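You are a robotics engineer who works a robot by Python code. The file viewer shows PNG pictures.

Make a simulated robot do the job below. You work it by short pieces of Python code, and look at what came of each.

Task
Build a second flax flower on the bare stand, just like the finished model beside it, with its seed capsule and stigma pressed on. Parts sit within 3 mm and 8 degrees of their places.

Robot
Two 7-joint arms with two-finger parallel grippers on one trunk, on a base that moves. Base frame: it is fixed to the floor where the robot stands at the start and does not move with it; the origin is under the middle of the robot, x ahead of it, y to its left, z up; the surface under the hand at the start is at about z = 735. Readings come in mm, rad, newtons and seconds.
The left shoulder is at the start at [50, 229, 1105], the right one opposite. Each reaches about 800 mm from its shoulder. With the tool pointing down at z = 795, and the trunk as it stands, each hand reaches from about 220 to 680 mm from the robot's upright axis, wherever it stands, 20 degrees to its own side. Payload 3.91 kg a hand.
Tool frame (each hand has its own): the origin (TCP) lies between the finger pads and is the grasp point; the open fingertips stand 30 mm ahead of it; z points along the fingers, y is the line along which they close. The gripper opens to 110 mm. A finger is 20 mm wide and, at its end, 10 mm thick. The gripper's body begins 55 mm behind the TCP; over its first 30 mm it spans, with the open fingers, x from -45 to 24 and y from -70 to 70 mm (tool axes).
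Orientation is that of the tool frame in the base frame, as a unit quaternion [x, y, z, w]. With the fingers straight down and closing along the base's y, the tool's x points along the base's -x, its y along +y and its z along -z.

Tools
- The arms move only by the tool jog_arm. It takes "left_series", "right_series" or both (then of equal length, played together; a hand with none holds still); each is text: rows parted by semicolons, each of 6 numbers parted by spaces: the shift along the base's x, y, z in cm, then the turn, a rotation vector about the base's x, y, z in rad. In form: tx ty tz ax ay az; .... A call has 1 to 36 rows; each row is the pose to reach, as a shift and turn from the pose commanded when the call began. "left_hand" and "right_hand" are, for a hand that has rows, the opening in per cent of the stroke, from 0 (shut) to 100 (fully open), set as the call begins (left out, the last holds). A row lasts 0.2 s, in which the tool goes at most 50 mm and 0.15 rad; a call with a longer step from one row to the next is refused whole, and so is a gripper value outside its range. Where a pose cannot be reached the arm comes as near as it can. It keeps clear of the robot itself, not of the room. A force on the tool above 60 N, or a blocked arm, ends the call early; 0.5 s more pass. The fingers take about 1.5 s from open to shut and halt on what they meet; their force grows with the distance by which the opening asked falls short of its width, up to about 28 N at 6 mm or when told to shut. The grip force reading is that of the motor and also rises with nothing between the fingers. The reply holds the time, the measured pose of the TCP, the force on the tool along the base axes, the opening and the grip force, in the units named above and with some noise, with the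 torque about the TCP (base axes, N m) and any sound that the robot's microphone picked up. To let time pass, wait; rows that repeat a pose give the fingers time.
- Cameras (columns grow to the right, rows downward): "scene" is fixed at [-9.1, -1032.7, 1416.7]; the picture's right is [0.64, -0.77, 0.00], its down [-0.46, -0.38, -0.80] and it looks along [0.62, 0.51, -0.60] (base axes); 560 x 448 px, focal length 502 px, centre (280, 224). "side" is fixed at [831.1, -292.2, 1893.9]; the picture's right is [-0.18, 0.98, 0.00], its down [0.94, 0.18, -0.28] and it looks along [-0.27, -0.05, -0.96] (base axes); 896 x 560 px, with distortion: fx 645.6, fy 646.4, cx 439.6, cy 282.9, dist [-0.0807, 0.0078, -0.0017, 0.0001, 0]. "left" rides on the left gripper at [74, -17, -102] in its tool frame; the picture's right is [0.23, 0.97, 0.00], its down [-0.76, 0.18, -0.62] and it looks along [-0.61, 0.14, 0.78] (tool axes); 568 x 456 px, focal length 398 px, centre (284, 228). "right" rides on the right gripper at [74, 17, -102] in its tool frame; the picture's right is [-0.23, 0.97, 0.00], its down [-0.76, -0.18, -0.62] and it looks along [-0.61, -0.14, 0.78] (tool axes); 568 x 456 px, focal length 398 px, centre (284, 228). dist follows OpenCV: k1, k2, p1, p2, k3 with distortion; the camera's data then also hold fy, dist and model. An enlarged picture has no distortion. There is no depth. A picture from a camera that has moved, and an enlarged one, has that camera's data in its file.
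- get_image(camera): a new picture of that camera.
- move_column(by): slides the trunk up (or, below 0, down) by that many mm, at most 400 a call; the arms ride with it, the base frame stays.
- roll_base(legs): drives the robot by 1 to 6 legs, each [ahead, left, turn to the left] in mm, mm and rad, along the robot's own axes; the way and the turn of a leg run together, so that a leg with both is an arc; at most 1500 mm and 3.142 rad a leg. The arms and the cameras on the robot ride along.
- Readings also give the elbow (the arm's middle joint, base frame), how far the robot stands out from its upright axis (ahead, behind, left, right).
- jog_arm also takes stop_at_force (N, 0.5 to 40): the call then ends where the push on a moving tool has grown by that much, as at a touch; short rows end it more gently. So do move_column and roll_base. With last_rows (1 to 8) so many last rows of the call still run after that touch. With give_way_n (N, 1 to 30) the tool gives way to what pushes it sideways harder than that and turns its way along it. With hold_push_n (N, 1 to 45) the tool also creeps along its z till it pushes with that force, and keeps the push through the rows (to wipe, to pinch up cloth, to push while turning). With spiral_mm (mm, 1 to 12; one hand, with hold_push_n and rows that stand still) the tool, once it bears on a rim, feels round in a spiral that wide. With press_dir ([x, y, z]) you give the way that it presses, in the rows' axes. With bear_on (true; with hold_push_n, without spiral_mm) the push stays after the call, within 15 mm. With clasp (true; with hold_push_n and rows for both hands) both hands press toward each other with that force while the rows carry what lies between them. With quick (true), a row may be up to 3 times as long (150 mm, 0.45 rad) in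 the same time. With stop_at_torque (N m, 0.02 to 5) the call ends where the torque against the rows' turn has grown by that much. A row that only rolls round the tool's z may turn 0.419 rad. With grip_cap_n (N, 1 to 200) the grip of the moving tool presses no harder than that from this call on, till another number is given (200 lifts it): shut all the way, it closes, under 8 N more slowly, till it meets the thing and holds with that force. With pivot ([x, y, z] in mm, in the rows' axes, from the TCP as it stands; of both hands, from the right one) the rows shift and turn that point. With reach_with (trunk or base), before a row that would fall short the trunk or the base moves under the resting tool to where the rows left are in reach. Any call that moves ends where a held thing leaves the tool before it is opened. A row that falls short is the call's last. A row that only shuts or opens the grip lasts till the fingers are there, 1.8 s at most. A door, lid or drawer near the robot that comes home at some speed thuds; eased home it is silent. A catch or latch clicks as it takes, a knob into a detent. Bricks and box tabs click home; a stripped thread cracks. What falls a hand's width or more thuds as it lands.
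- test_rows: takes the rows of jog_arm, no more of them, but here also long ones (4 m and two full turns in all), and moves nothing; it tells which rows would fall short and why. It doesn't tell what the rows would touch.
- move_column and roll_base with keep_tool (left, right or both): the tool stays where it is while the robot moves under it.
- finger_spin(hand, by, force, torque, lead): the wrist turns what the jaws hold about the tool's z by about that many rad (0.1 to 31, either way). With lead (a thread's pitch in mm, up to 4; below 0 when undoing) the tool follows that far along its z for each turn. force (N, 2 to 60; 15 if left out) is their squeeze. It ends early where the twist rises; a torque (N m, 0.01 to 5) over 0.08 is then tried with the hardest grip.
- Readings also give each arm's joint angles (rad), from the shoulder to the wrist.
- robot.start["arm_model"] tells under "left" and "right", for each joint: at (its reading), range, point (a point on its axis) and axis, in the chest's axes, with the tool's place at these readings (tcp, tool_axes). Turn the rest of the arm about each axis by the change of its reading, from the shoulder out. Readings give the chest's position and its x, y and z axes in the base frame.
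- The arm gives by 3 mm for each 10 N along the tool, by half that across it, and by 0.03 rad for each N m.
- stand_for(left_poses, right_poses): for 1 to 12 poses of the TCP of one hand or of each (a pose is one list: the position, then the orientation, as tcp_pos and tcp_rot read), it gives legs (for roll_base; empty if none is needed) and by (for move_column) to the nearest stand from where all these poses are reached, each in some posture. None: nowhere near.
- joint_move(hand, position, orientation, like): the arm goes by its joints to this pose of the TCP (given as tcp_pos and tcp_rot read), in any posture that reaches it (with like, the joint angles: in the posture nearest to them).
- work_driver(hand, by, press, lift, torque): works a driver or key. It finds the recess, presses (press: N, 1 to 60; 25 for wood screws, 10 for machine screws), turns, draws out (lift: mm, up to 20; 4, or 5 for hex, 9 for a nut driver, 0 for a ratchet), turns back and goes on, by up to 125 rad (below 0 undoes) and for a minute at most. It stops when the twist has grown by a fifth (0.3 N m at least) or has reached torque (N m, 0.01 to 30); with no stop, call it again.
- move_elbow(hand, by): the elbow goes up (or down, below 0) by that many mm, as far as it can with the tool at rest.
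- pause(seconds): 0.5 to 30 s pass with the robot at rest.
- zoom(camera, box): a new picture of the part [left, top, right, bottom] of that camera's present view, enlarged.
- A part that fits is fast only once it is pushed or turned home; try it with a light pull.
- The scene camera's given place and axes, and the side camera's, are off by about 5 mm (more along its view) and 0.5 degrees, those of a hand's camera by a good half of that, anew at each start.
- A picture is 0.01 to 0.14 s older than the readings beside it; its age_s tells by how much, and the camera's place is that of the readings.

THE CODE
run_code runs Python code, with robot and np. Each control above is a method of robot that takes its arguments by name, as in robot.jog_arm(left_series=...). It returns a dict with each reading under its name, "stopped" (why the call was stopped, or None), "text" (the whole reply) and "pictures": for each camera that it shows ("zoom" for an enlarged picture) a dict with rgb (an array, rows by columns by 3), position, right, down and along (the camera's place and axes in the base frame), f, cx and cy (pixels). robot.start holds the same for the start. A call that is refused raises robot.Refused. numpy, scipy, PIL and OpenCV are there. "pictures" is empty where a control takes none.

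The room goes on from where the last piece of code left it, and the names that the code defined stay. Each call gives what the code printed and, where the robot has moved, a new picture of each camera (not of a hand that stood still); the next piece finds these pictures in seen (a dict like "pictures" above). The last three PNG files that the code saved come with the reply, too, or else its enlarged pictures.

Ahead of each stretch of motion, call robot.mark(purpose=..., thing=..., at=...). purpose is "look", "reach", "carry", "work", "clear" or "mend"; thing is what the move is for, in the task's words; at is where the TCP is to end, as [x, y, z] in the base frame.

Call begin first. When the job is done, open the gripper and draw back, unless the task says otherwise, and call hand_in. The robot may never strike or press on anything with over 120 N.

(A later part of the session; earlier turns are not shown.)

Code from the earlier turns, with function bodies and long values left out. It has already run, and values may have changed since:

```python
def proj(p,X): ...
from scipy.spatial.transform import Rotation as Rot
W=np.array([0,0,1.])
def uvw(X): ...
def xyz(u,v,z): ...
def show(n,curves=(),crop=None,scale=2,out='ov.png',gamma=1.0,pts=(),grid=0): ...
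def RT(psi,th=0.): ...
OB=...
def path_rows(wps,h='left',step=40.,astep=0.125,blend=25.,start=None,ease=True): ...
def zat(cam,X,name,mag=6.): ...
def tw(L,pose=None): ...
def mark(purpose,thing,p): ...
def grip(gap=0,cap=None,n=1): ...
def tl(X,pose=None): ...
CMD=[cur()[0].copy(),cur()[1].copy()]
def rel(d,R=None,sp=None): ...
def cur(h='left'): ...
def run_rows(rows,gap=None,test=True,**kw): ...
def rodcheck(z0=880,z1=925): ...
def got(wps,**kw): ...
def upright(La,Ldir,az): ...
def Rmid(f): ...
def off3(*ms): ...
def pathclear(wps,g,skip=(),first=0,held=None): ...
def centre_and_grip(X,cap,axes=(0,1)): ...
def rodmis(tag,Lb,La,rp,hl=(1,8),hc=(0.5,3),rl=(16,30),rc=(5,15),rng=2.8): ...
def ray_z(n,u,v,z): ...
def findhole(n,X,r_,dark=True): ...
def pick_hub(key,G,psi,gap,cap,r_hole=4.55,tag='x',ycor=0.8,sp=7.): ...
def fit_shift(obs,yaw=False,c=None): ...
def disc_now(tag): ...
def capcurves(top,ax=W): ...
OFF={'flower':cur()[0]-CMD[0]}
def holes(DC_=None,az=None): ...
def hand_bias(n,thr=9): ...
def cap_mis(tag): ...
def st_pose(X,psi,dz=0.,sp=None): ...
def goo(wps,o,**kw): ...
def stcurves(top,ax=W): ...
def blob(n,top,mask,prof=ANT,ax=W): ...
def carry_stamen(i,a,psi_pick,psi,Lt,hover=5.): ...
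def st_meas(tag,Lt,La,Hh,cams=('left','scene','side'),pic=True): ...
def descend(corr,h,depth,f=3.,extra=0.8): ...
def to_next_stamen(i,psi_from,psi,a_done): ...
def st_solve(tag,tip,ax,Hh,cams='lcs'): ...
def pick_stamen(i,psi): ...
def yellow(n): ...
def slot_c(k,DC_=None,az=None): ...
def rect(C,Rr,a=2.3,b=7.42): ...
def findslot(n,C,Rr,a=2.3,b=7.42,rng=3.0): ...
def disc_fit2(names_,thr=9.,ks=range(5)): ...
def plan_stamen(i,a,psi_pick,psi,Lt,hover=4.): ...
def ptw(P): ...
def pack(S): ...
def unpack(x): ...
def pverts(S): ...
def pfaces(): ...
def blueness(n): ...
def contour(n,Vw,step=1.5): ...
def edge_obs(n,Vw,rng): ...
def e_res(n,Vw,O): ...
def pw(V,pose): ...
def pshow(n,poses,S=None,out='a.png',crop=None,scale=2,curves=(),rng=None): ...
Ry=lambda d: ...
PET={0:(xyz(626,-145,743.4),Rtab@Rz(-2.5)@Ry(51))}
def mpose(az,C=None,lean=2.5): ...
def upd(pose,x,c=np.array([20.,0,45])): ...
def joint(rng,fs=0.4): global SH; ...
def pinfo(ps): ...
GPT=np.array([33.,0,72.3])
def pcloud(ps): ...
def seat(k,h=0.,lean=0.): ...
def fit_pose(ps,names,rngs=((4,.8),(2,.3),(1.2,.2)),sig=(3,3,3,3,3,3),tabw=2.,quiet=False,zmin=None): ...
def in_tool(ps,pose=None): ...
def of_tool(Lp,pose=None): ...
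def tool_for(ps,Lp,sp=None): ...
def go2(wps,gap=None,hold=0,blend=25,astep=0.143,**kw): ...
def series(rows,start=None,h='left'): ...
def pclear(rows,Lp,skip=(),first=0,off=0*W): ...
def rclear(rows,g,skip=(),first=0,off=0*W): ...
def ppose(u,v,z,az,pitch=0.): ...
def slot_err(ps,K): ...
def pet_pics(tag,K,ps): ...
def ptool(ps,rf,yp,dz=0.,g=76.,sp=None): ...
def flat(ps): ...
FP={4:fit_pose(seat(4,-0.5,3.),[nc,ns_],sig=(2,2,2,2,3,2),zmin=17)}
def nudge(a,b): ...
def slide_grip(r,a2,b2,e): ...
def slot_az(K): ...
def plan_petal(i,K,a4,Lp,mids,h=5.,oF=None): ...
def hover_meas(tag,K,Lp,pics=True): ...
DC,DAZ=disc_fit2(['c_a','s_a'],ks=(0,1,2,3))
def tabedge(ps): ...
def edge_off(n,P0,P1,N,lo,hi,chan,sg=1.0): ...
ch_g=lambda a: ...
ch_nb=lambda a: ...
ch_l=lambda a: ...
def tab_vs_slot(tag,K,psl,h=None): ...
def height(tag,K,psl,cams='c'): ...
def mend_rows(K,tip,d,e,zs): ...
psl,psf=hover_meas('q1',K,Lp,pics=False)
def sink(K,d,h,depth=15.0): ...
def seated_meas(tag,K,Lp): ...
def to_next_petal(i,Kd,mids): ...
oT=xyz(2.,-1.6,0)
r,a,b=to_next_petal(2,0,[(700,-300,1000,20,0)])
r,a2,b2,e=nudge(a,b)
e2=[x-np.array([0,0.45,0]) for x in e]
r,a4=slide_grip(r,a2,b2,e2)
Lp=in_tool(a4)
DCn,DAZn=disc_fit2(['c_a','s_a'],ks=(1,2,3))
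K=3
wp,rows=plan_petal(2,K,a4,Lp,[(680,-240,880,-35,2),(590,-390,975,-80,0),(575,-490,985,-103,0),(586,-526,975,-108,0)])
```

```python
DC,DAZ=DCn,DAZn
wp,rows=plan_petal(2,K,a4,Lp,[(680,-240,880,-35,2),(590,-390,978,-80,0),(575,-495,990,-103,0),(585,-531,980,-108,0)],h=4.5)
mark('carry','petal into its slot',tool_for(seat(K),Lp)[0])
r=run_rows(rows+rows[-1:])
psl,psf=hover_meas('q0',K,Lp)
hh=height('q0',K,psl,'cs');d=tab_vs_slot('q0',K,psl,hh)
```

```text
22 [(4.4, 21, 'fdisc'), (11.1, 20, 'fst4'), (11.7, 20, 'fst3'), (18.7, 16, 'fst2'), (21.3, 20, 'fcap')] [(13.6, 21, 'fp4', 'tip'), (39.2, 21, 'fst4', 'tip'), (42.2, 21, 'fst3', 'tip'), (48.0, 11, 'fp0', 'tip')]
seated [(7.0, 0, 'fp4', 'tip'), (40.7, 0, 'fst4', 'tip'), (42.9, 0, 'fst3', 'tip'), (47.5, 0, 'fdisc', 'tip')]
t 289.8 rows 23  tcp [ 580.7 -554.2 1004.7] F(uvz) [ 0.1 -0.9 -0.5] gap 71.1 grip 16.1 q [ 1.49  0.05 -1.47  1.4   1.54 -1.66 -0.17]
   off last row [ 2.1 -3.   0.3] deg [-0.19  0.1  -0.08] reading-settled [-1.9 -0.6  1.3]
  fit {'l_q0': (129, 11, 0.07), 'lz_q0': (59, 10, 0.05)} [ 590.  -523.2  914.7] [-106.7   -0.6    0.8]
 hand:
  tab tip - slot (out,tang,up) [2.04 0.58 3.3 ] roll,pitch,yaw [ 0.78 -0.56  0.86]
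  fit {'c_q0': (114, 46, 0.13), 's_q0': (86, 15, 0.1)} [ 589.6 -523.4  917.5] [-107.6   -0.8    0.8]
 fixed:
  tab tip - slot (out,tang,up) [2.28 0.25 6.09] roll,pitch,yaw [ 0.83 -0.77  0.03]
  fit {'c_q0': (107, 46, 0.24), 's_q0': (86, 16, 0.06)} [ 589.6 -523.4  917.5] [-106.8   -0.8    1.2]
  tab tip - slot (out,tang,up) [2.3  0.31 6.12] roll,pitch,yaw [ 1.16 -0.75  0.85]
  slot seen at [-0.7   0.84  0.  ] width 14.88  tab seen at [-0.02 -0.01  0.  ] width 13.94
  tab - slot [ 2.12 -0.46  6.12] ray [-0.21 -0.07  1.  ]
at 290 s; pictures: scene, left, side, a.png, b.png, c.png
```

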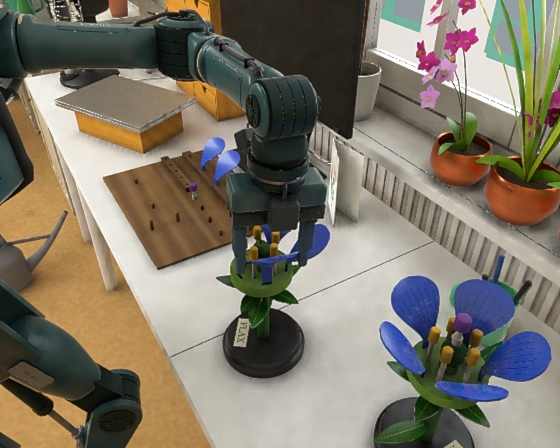

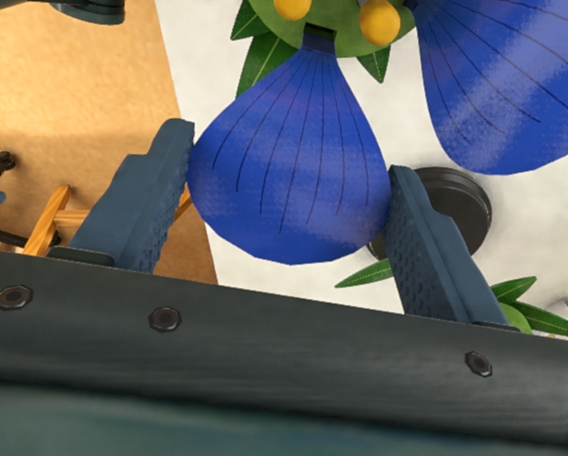

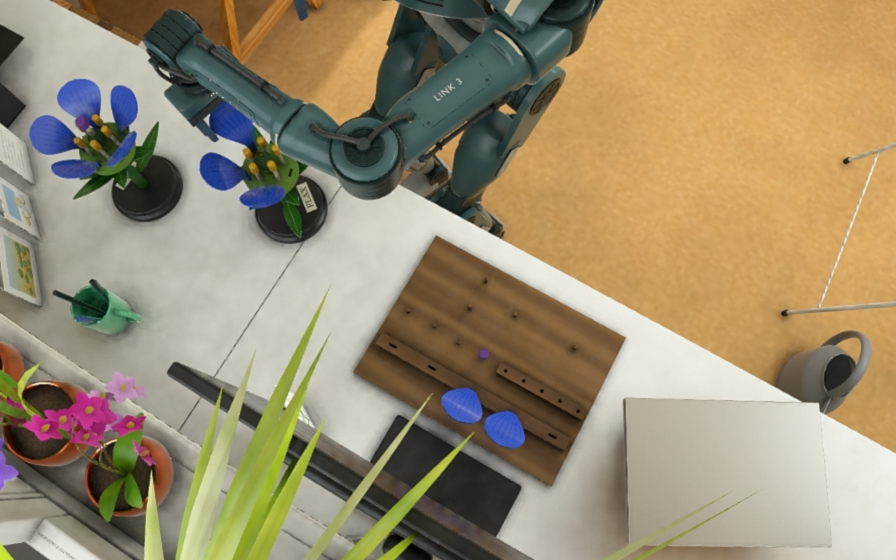

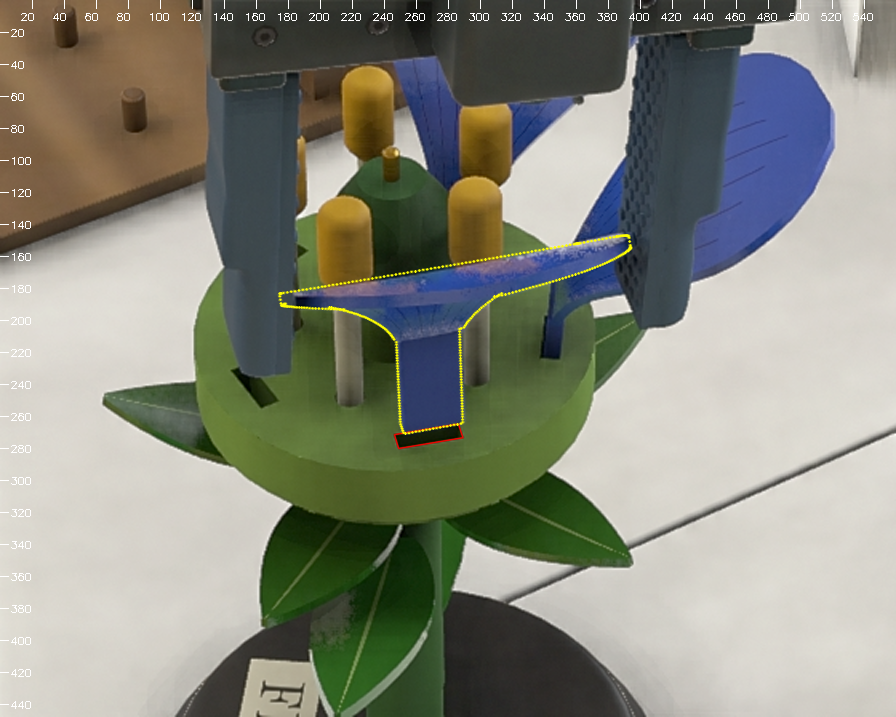

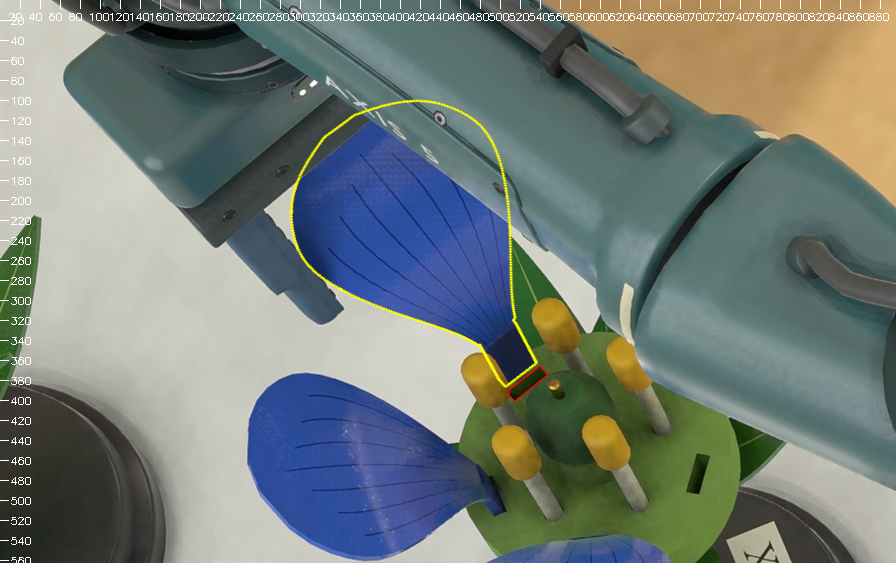

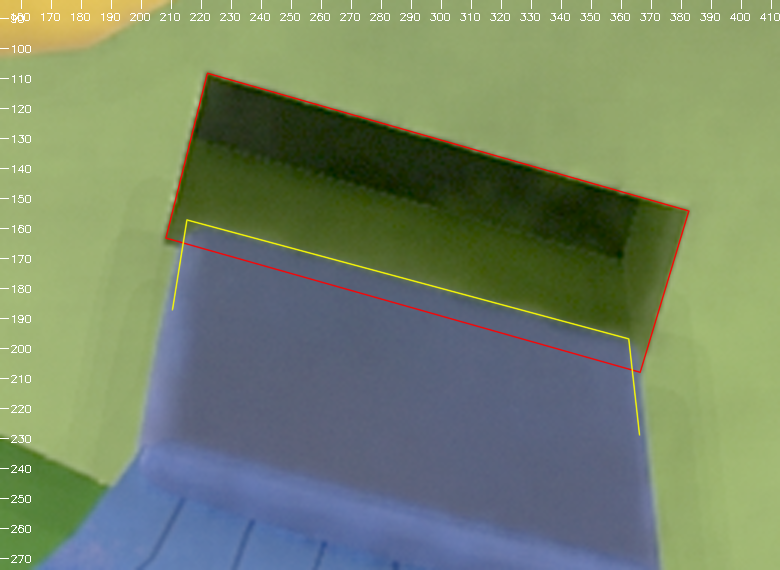

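```python
Lp=in_tool(psl)
rows=mend_rows(K,psl[0],[2.1,-0.15],np.array([0.8,-0.7,0.3]),[-2.5,-4.2,-4.5,-4.5])
r=run_rows(rows,stop_at_force=2.5)
psl,psf=hover_meas('q1',K,Lp,pics=False)
hh=slot_err(psf,K)[0][2];d=tab_vs_slot('q1',K,psl,hh)
zat('scene',slot_c(K)[0],'c_z',6);u,v=proj('c_z',slot_c(K)[0]);show('c_z',[rect(*slot_c(K))],crop=(int(u-60),int(v-70),int(u+60),int(v+40)),scale=6,grid=10,gamma=0.6,out='a.png')
```

```text
t 290.8 rows 4  tcp [ 582.  -552.5 1000. ] F(uvz) [-0.   0.4  0.1] gap 71.1 grip 16.4 q [ 1.48  0.04 -1.48  1.37  1.54 -1.67 -0.19]
   off last row [ 2.  -1.9  0.6] deg [-0.15  0.26  0.29] reading-settled [-1.6 -1.3  1.8]
  fit {'l_q1': (127, 11, 0.08), 'lz_q1': (58, 9, 0.05)} [ 590.1 -520.1  910.4] [-106.6    0.    -0.1]
 hand:
  tab tip - slot (out,tang,up) [-0.97 -0.24 -0.99] roll,pitch,yaw [-0.15  0.03  0.96]
  fit {'c_q1': (111, 47, 0.11), 's_q1': (80, 11, 0.07)} [ 590.8 -521.   911.4] [-107.     0.1   -0.1]
 fixed:
  tab tip - slot (out,tang,up) [-0.3   0.7   0.03] roll,pitch,yaw [-0.06  0.09  0.63]
  tab tip - slot (out,tang,up) [-0.3   0.7   0.03] roll,pitch,yaw [-0.06  0.09  0.63]
  slot seen at [-0.96 -0.74  0.  ] width 15.16  tab seen at [-0.18 -0.05  0.  ] width 14.18
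  tab - slot [-0.39  0.39  0.03] ray [-0.2  -0.05  1.  ]
at 291 s; pictures: scene, left, side, c.png, a.png
```

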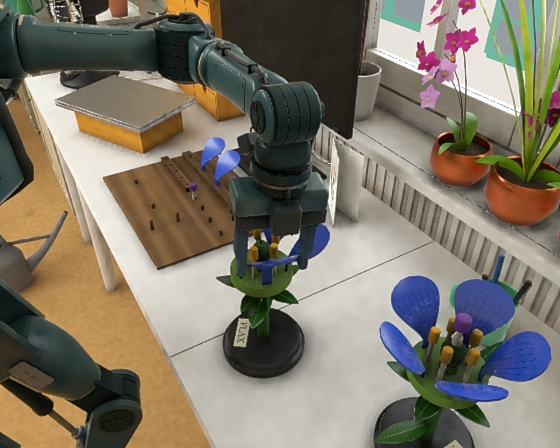

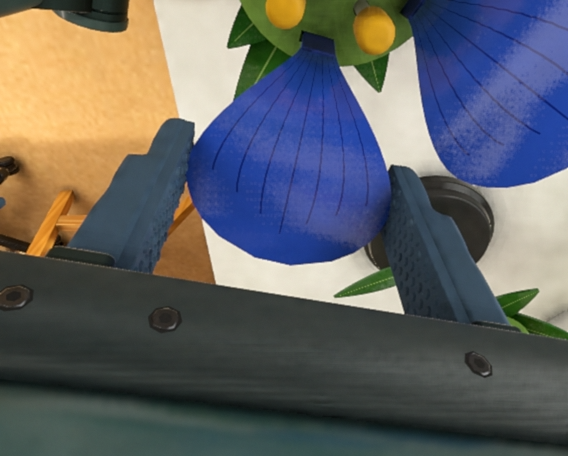

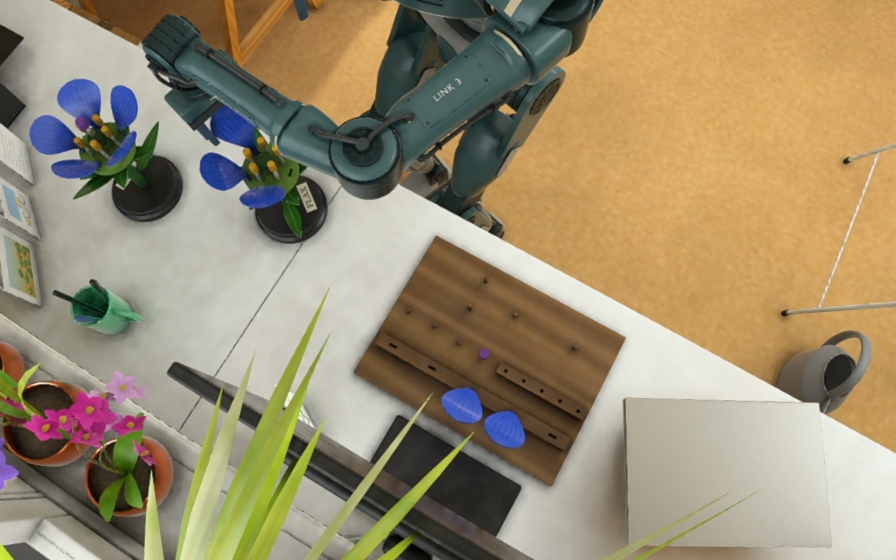

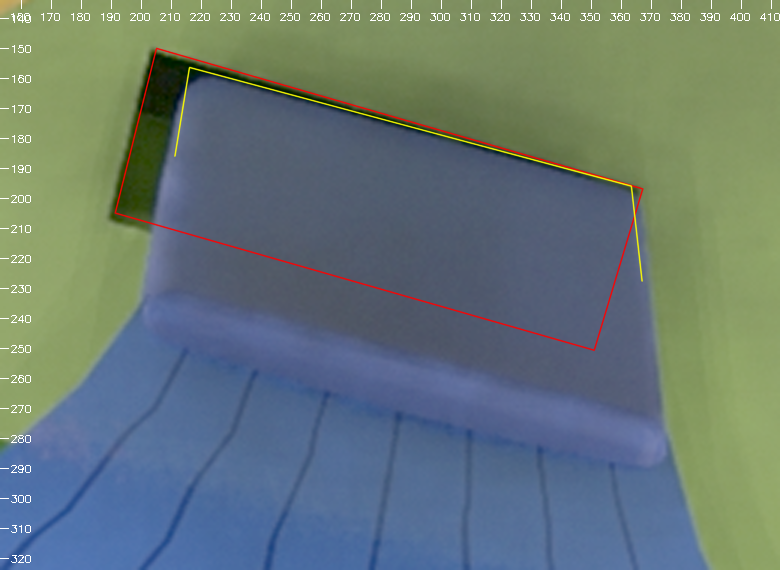

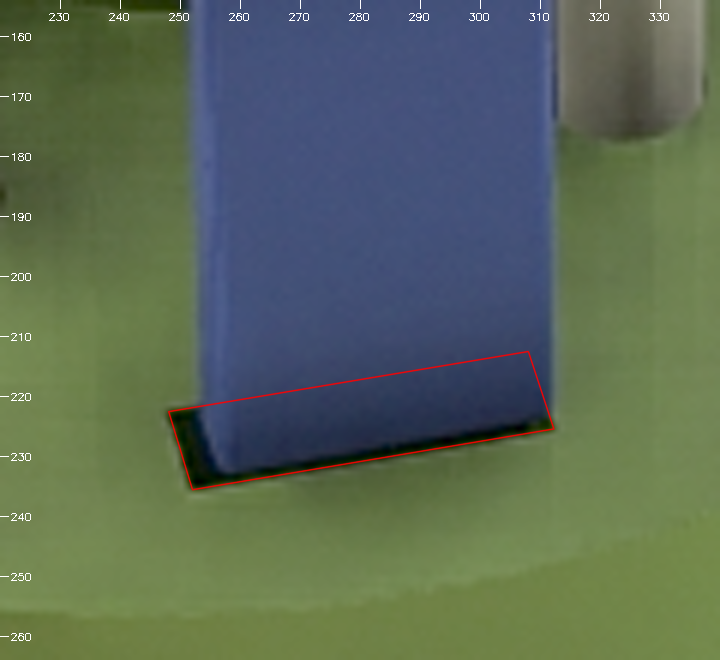

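```python
Lp=in_tool(psl)
r=sink(K,[-0.25,0.65],0.1,depth=15.0)
psf=seated_meas('q2',K,Lp)
```

```text
t 293.4 rows 12  tcp [ 582.2 -552.3  985.2] F(uvz) [-1.1 -0.9 -0.7] gap 71.1 grip 16.2 q [ 1.46  0.05 -1.49  1.38  1.52 -1.65 -0.19]
   off last row [ 2.9 -1.6  0.9] deg [-0.05  0.18  0.31] reading-settled [-2.5 -1.2 -0.2]
  fit {'l_q2': (125, 7, 0.06)} [ 590.2 -519.9  895.5] [-106.8    0.1   -0.3]
 slip in the fingers [-0.1 -0.1  0.1] [-0.2 -0.1 -0.2]
  fit {'c_q2': (87, 14, 0.07), 's_q2': (63, 2, 0.06)} [ 590.7 -520.7  895.9] [-107.    -0.2    0. ]
  tab tip - slot (out,tang,up) [ -0.59   0.53 -15.44] roll,pitch,yaw [ 0.03 -0.23  0.55]
at 293 s; pictures: scene, left, side, c.png, a.png
```

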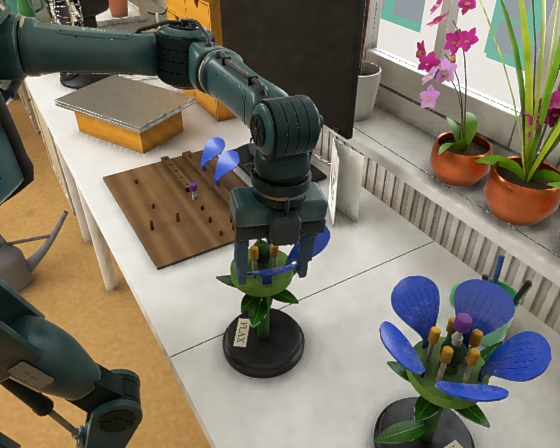

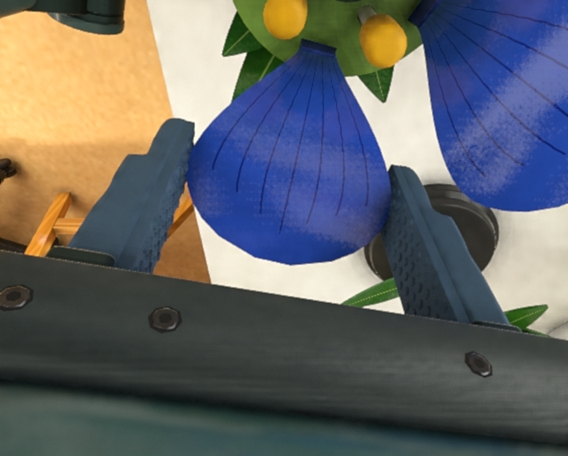

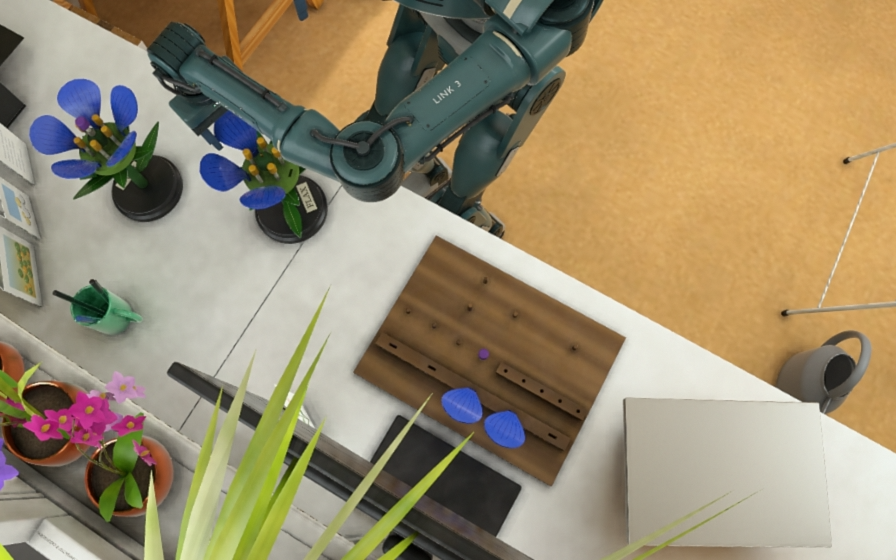

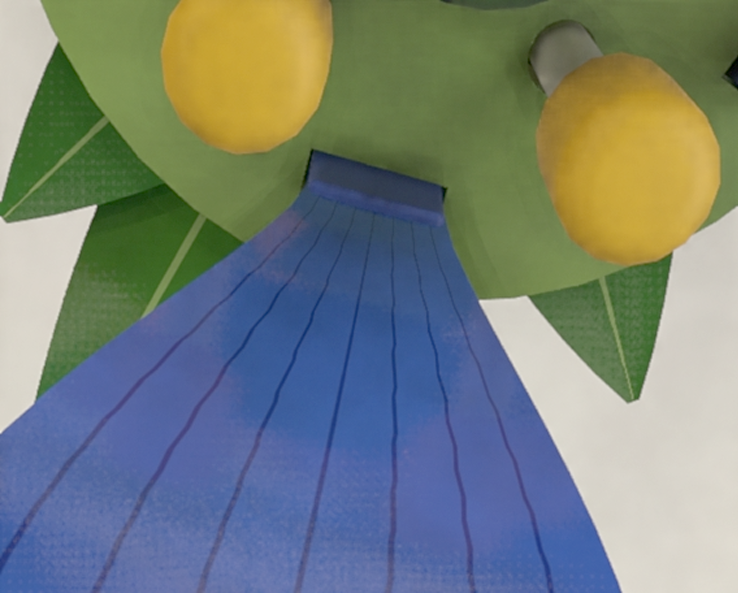

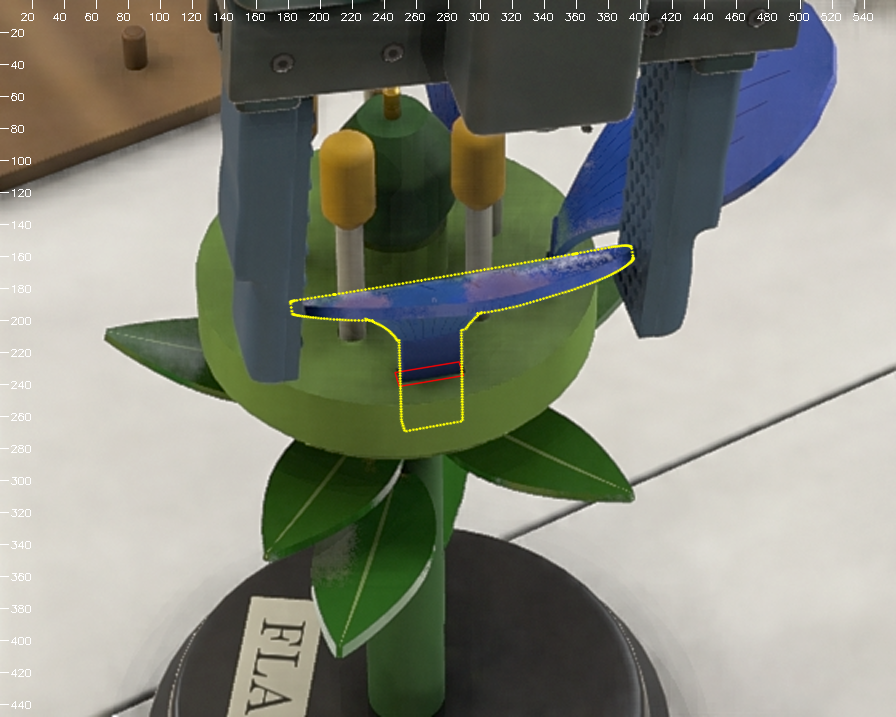

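```python
r,a,b=to_next_petal(3,3,[(610,-440,1040,-80,0),(690,-230,990,-35,0)])
assert np.linalg.norm(tl(pw(GPT,a))-[-21,3,46])<5
r,a2,b2,e=nudge(a,b)
```

```text
t 294.0 stopped None tcp [ 579.5 -553.8  985.1] F [-0.1, -0.4, -0.2] gap 80.1 grip 0.1 q [ 1.46  0.04 -1.49  1.38  1.52 -1.65 -0.19]
21 [(18.2, 20, 'P3', 'tip'), (18.9, 20, 'P4', 'tip'), (22.9, 2, 'fp3', 'tip'), (24.9, 2, 'fp4', 'tip')]
t 298.6 rows 22  tcp [756.3 -19.3 860. ] F(uvz) [0.1 0.9 0.6] gap 80.1 grip 0.0 q [ 1.09  1.25 -1.42  1.36  1.53 -1.32  0.44]
   off last row [-0.  -2.3  1. ] deg [-0.2   0.32 -0.09] reading-settled [ 0.9 -1.6  1.8]
  fit {'c_q3': (122, 11, 0.09), 's_q3': (138, 3, 0.12)} [ 590.2 -521.1  895.4] [-107.4    3.1   -0.3]
  tab tip - slot (out,tang,up) [ -0.05   0.16 -15.98] roll,pitch,yaw [-0.28  3.08  0.19]
  fit {'l_p0': (156, 14, 0.04)} [734.7 -15.7 742.7] [-0.1  5.5  0. ]
  fit {'l_p0': (103, 18, 0.08)} [735.3  63.5 742.6] [-0.1  5.2 -0.7]
seen - mapped [-0.7 -0.   0.1] in tool [-22.7   3.7  46.6] [-22.7  83.8  46.2]
neighbour edge at y 43.9
t 300.8 rows 7  tcp [758.7 -25.3 830.3] F(uvz) [-1.2  0.  -0.5] gap 76.3 grip 0.4 q [ 1.1   1.21 -1.51  1.31  1.54 -1.24  0.44]
   off last row [ 2.  -2.8  1.9] deg [-0.04 -0.03 -0.06] reading-settled [-1.2 -0.8  0.6]
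  fit {'l_p1': (143, 14, 0.07)} [735.2 -16.2 744.1] [-0.6  6.3  3.3]
  fit {'l_p1': (77, 17, 0.06)} [736.4  63.6 743.1] [-0.1  5.1 -0.6]
edges in tool: far, near, neighbour [-18.3 -31.6  18.5] [-19.2  40.5  14.4] [-18.6  53.5  16.3]
at 301 s; pictures: scene, left, side, a.png, b.png
```

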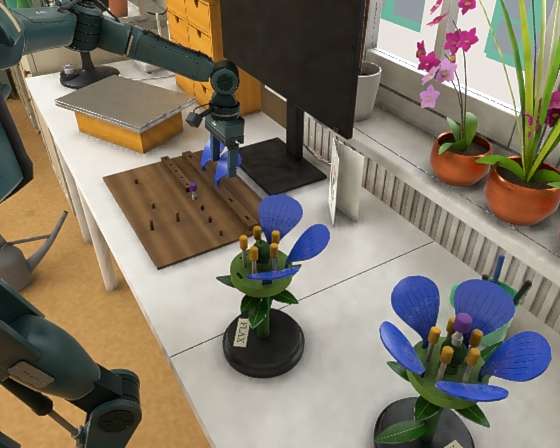

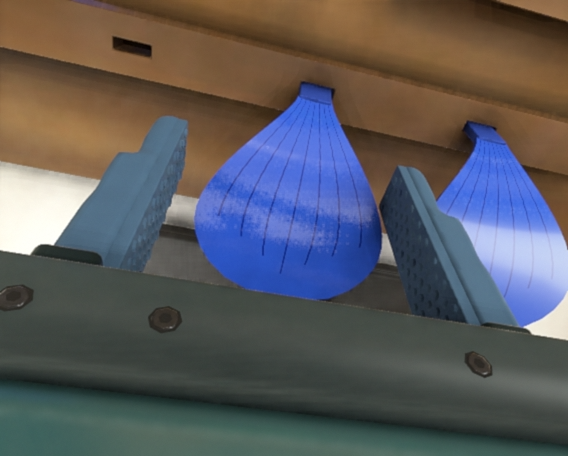

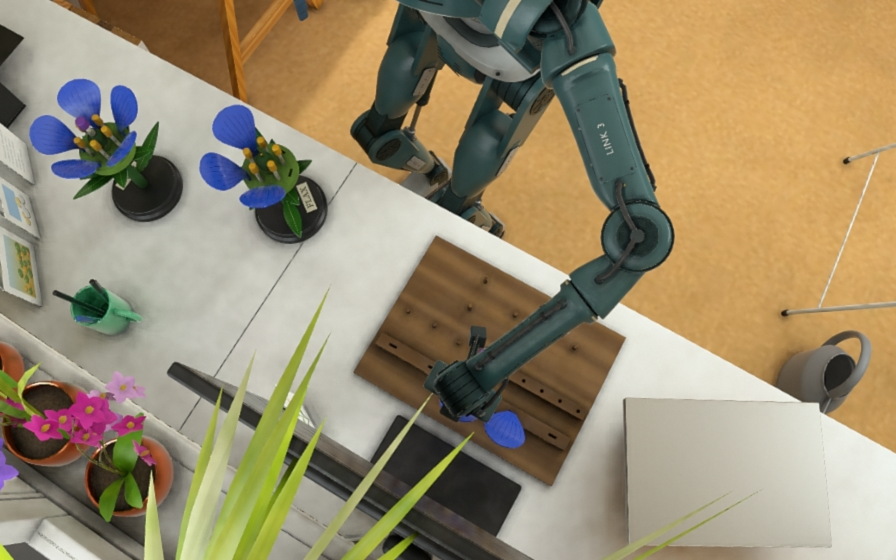

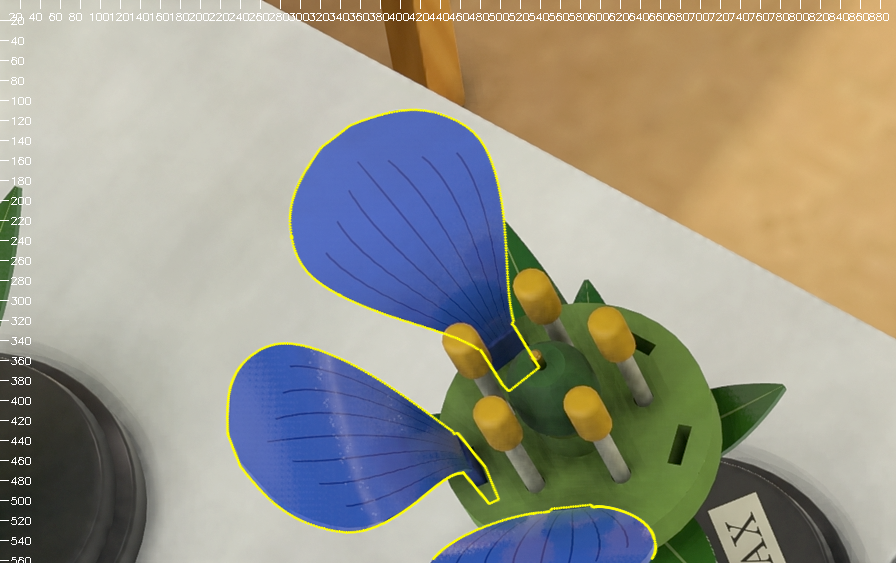

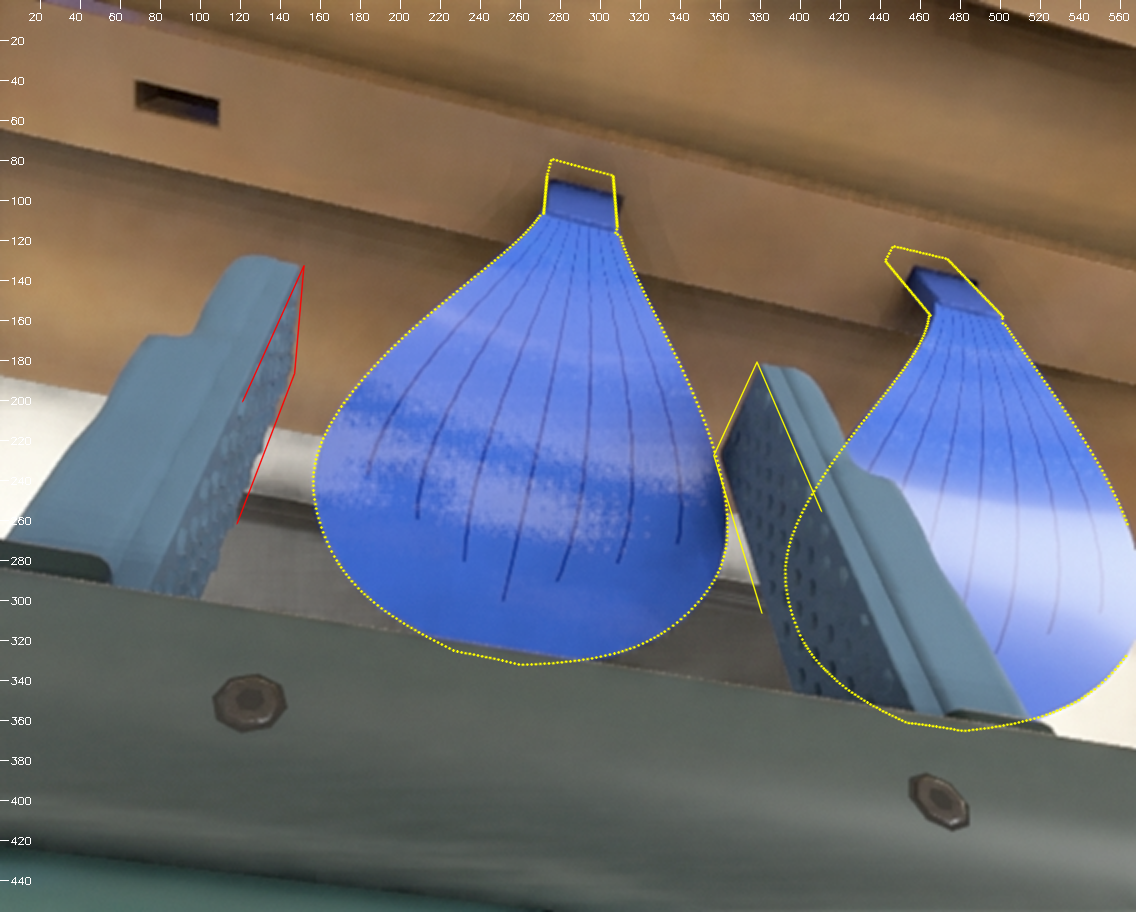

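```python
r,a4=slide_grip(r,a2,b2,e)
Lp=in_tool(a4);print(Lp[0].round(1),Rot.from_matrix(Lp[1]).as_euler('ZYX',degrees=True).round(1))
zat('scene',DC+25*W,'c_a',5);zat('side',DC+25*W,'s_a',6)
for n,k in (('c_a',2),('c_a',1),('s_a',1),('s_a',2)):
    C,Rr=slot_c(k);H,s=findslot(n,C,Rr,rng=1.5);print(n,k,((H-C)@Rr).round(2),s)
K=2;wp,rows=plan_petal(3,K,a4,Lp,[(690,-140,860,-50,2),(590,-340,945,-125,0),(552,-455,968,-172,0),(555,-484,962,-180,0)],h=4.5)
print(robot.test_rows(left_series=series(rows,start=CMD))['text'])
```

```text
dy 3.9 dx 17.8 room each side 1.5
t 302.4 rows 7  tcp [775.8 -20.9 828.8] F(uvz) [-0.3 -0.4 -0.3] gap 76.3 grip 0.0 q [ 1.1   1.16 -1.5   1.2   1.56 -1.25  0.39]
   off last row [ 1.4 -2.2  2.1] deg [-0.14 -0.09 -0.13] reading-settled [-0.8 -1.5  0.1]
  fit {'l_p2': (141, 12, 0.04)} [735.3 -15.5 743.8] [-0.2  5.6  3.8]
grip point in tool [-0.8  0.4 16.5]
t 303.4 rows 2  tcp [775.5 -18.1 828. ] F(uvz) [-0.7 -0.   0.6] gap 71.0 grip 15.9 q [ 1.1   1.16 -1.5   1.2   1.56 -1.25  0.38]
   off last row [1.1 0.1 1.2] deg [-0.15 -0.15 -0.11] reading-settled [ 0.  -3.4  0.7]
  fit {'l_p3': (129, 12, 0.04)} [734.8 -13.8 742.8] [0.  5.2 3.5]
grip point in tool [-0.1 -0.  16.3]
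[33.1  4.2 88.4] [ 179.9   -0.1 -176.6]
c_a 2 [ 0.08 -0.08  0.  ] 10.3
c_a 1 [ 0.1 -0.1  0. ] 6.0
s_a 1 [ 0.   -0.05  0.  ] 11.0
s_a 2 [ 0.05 -0.14  0.  ] 5.3
30 [(4.4, 29, 'fdisc'), (10.6, 28, 'fst3'), (11.4, 28, 'fst2'), (21.2, 28, 'fcap'), (27.1, 29, 'fp3')] [(13.9, 29, 'fp3', 'tip'), (39.4, 29, 'fst3', 'tip'), (40.2, 29, 'fst2', 'tip'), (46.3, 18, 'fp0', 'tip')]
seated [(7.6, 0, 'fp3', 'tip'), (40.8, 0, 'fst2', 'tip'), (41.1, 0, 'fst3', 'tip'), (47.7, 0, 'fdisc', 'tip')]
every row is in reach
at 303 s; pictures: scene, left, side, a.png, b.png
```

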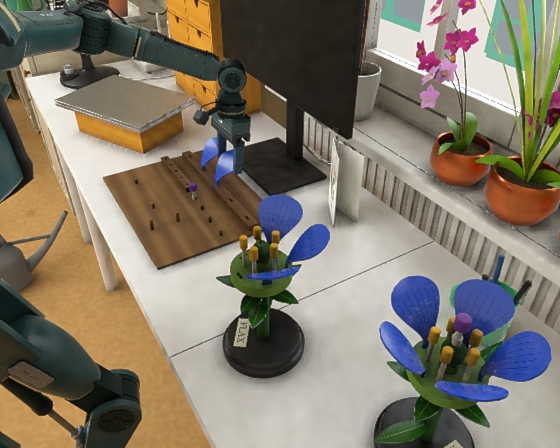

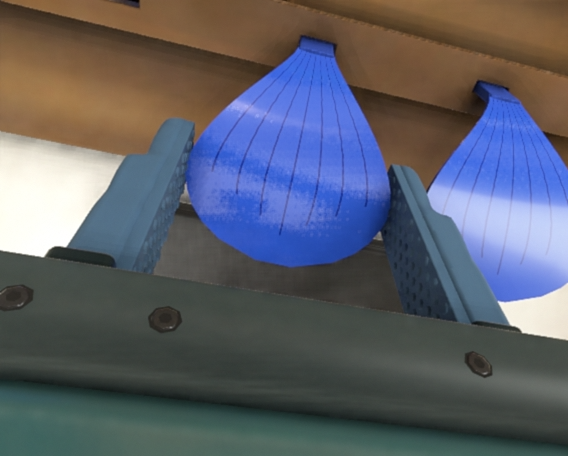

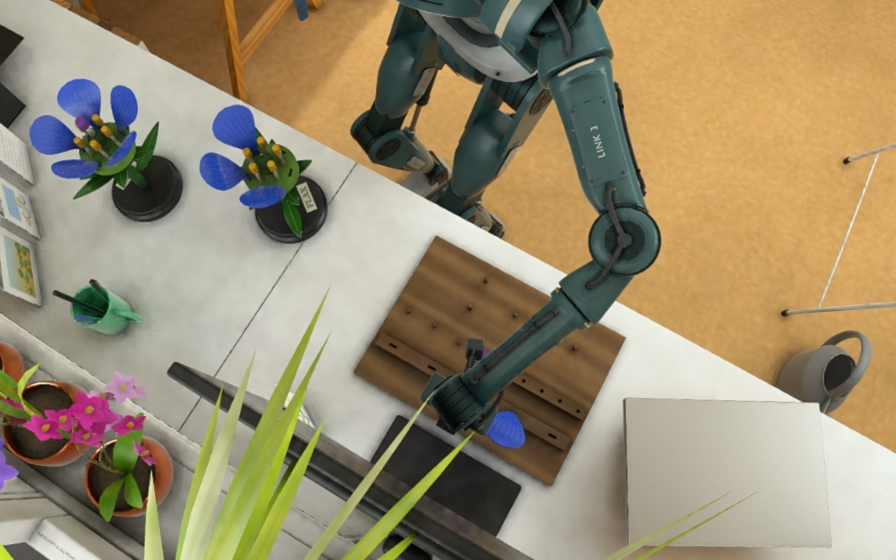

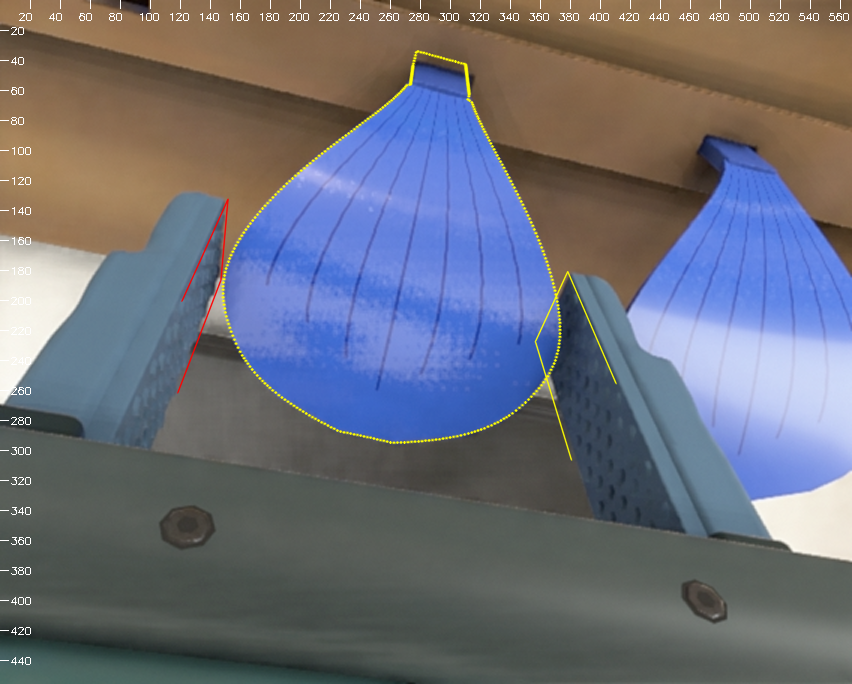

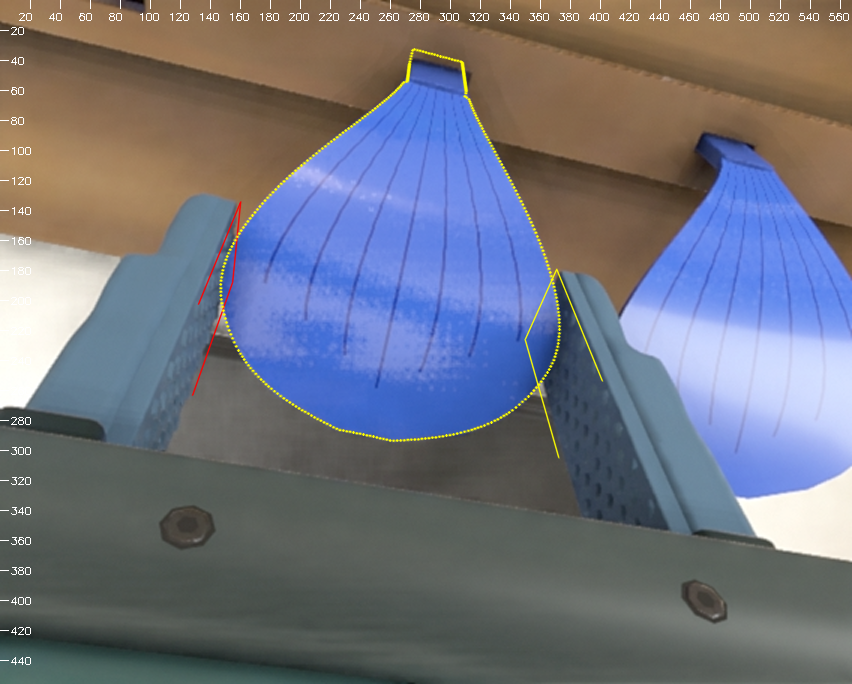

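```python
mark('carry','petal into its slot',tool_for(seat(K),Lp)[0])
r=run_rows(rows+rows[-1:])
psl,psf=hover_meas('q0',K,Lp)
hh=slot_err(psf,K)[0][2];d=tab_vs_slot('q0',K,psl,hh)
```

```text
t 309.8 rows 31  tcp [ 531.4 -487.6 1005.3] F(uvz) [-0.8  0.6  0.2] gap 71.0 grip 15.8 q [ 1.44  0.2  -1.44  1.8   1.49 -1.75 -1.2 ]
   off last row [ 2.1 -2.5  1.1] deg [-0.02 -0.16  0.09] reading-settled [-2.2 -0.1  0.4]
  fit {'l_q0': (122, 10, 0.09), 'lz_q0': (59, 10, 0.08)} [ 563.6 -486.3  915.7] [-179.5   -0.3   -0. ]
 hand:
  tab tip - slot (out,tang,up) [0.62 0.25 4.36] roll,pitch,yaw [-0.05 -0.26  0.07]
  fit {'c_q0': (91, 31, 0.07), 's_q0': (83, 30, 0.11)} [ 563.4 -486.5  917.1] [-179.8   -0.4    0. ]
 fixed:
  tab tip - slot (out,tang,up) [0.86 0.36 5.7 ] roll,pitch,yaw [ 0.01 -0.36 -0.16]
  tab tip - slot (out,tang,up) [0.86 0.36 5.7 ] roll,pitch,yaw [ 0.01 -0.36 -0.16]
  slot seen at [-0.12  0.13  0.  ] width 14.98  tab seen at [-0.24 -0.12  0.  ] width 14.20
  tab - slot [ 0.21 -0.08  5.7 ] ray [-0.21 -0.06  1.  ]
at 310 s; pictures: scene, left, side, a.png, b.png, c.png
```

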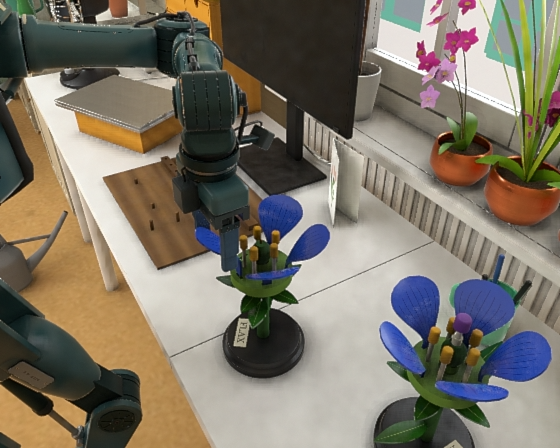

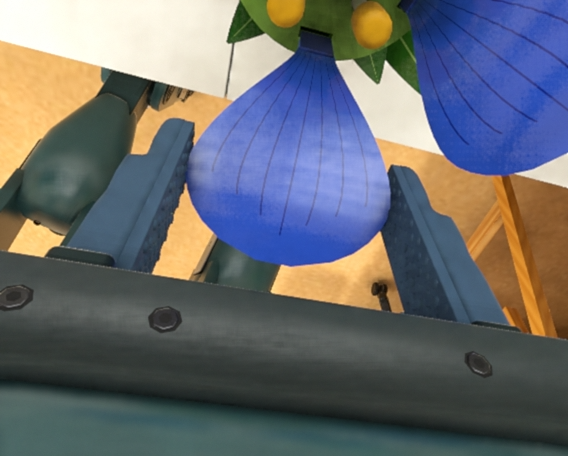

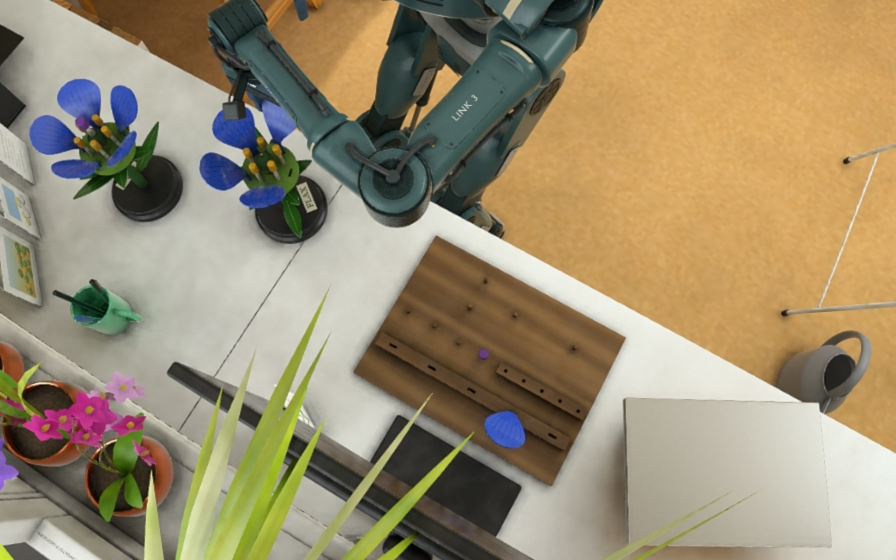

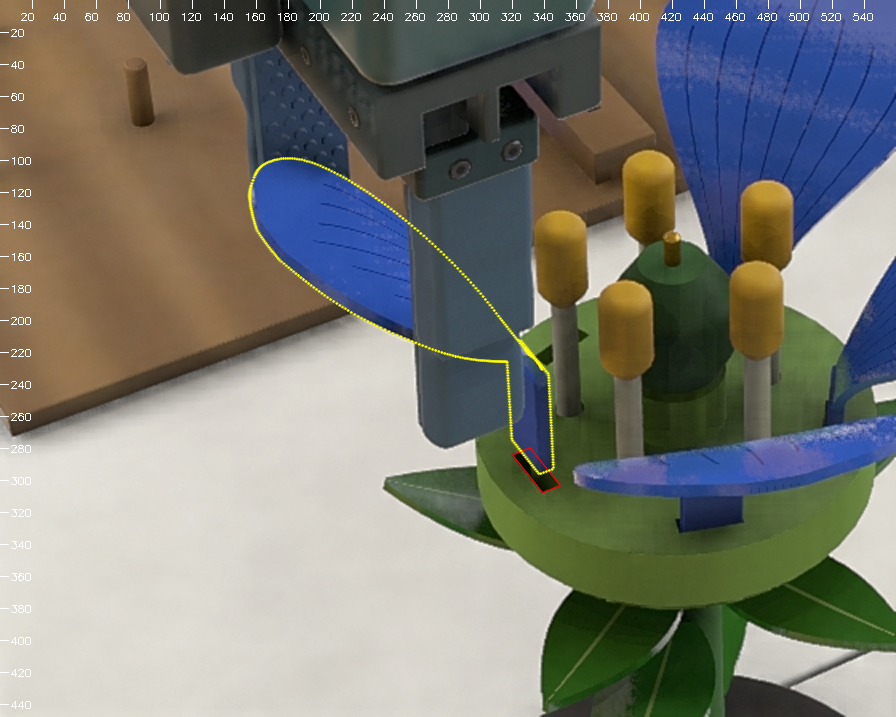

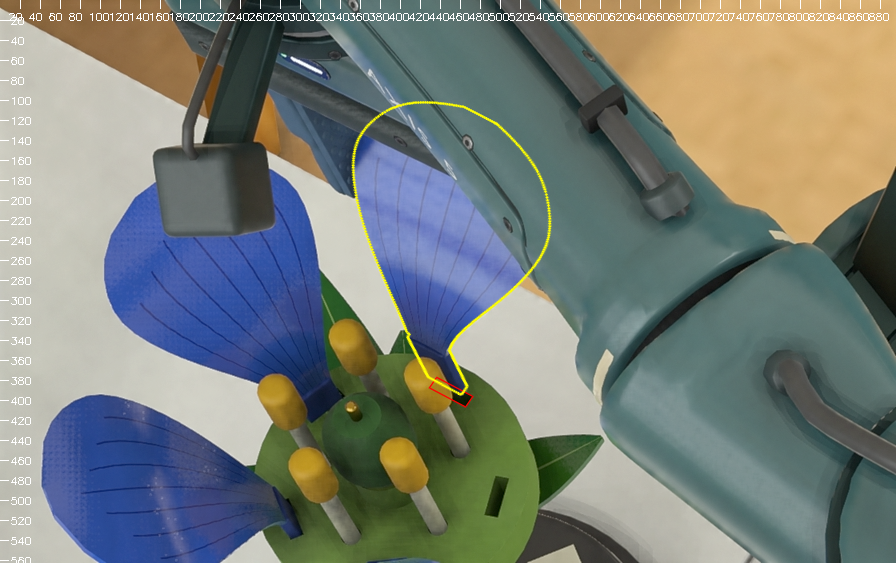

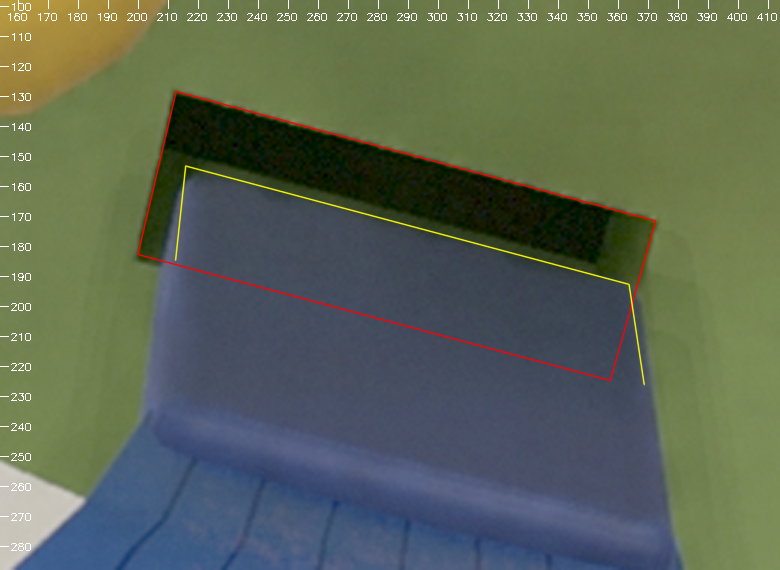

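```python
Lp=in_tool(psl)
rows=[rel(slot_c(K)[1]@np.array([-0.55,-0.15,0])+z*W) for z in (-2.2,-3.8,-4.0,-4.0)]
r=run_rows(rows,stop_at_force=2.5)
psl,psf=hover_meas('q1',K,Lp,pics=False)
hh=slot_err(psf,K)[0][2];d=tab_vs_slot('q1',K,psl,hh)
```

```text
t 310.7 rows 4  tcp [ 532.5 -487.9 1001.7] F(uvz) [-0.5 -1.1 -0.7] gap 71.0 grip 16.5 q [ 1.44  0.2  -1.45  1.8   1.48 -1.74 -1.2 ]
   off last row [ 2.7 -2.9  1.6] deg [-0.07 -0.18  0.05] reading-settled [-1.1 -0.2  1. ]
  fit {'l_q1': (115, 7, 0.09), 'lz_q1': (59, 10, 0.07)} [ 564.6 -486.8  912.2] [-179.5   -0.3    0.1]
 hand:
  tab tip - slot (out,tang,up) [-0.4   0.73  0.8 ] roll,pitch,yaw [ 0.1  -0.34  0.07]
  fit {'c_q1': (93, 32, 0.1), 's_q1': (78, 25, 0.08)} [ 564.1 -487.   912.8] [-179.9   -0.3    0.3]
 fixed:
  tab tip - slot (out,tang,up) [0.09 0.96 1.43] roll,pitch,yaw [ 0.27 -0.34 -0.29]
  tab tip - slot (out,tang,up) [0.09 0.96 1.43] roll,pitch,yaw [ 0.27 -0.34 -0.29]
  slot seen at [-0.5   0.34  0.  ] width 15.08  tab seen at [-0.44 -0.18  0.  ] width 14.36
  tab - slot [-0.48  0.17  1.43] ray [-0.21 -0.06  1.  ]
at 311 s; pictures: scene, left, side, c.png
```

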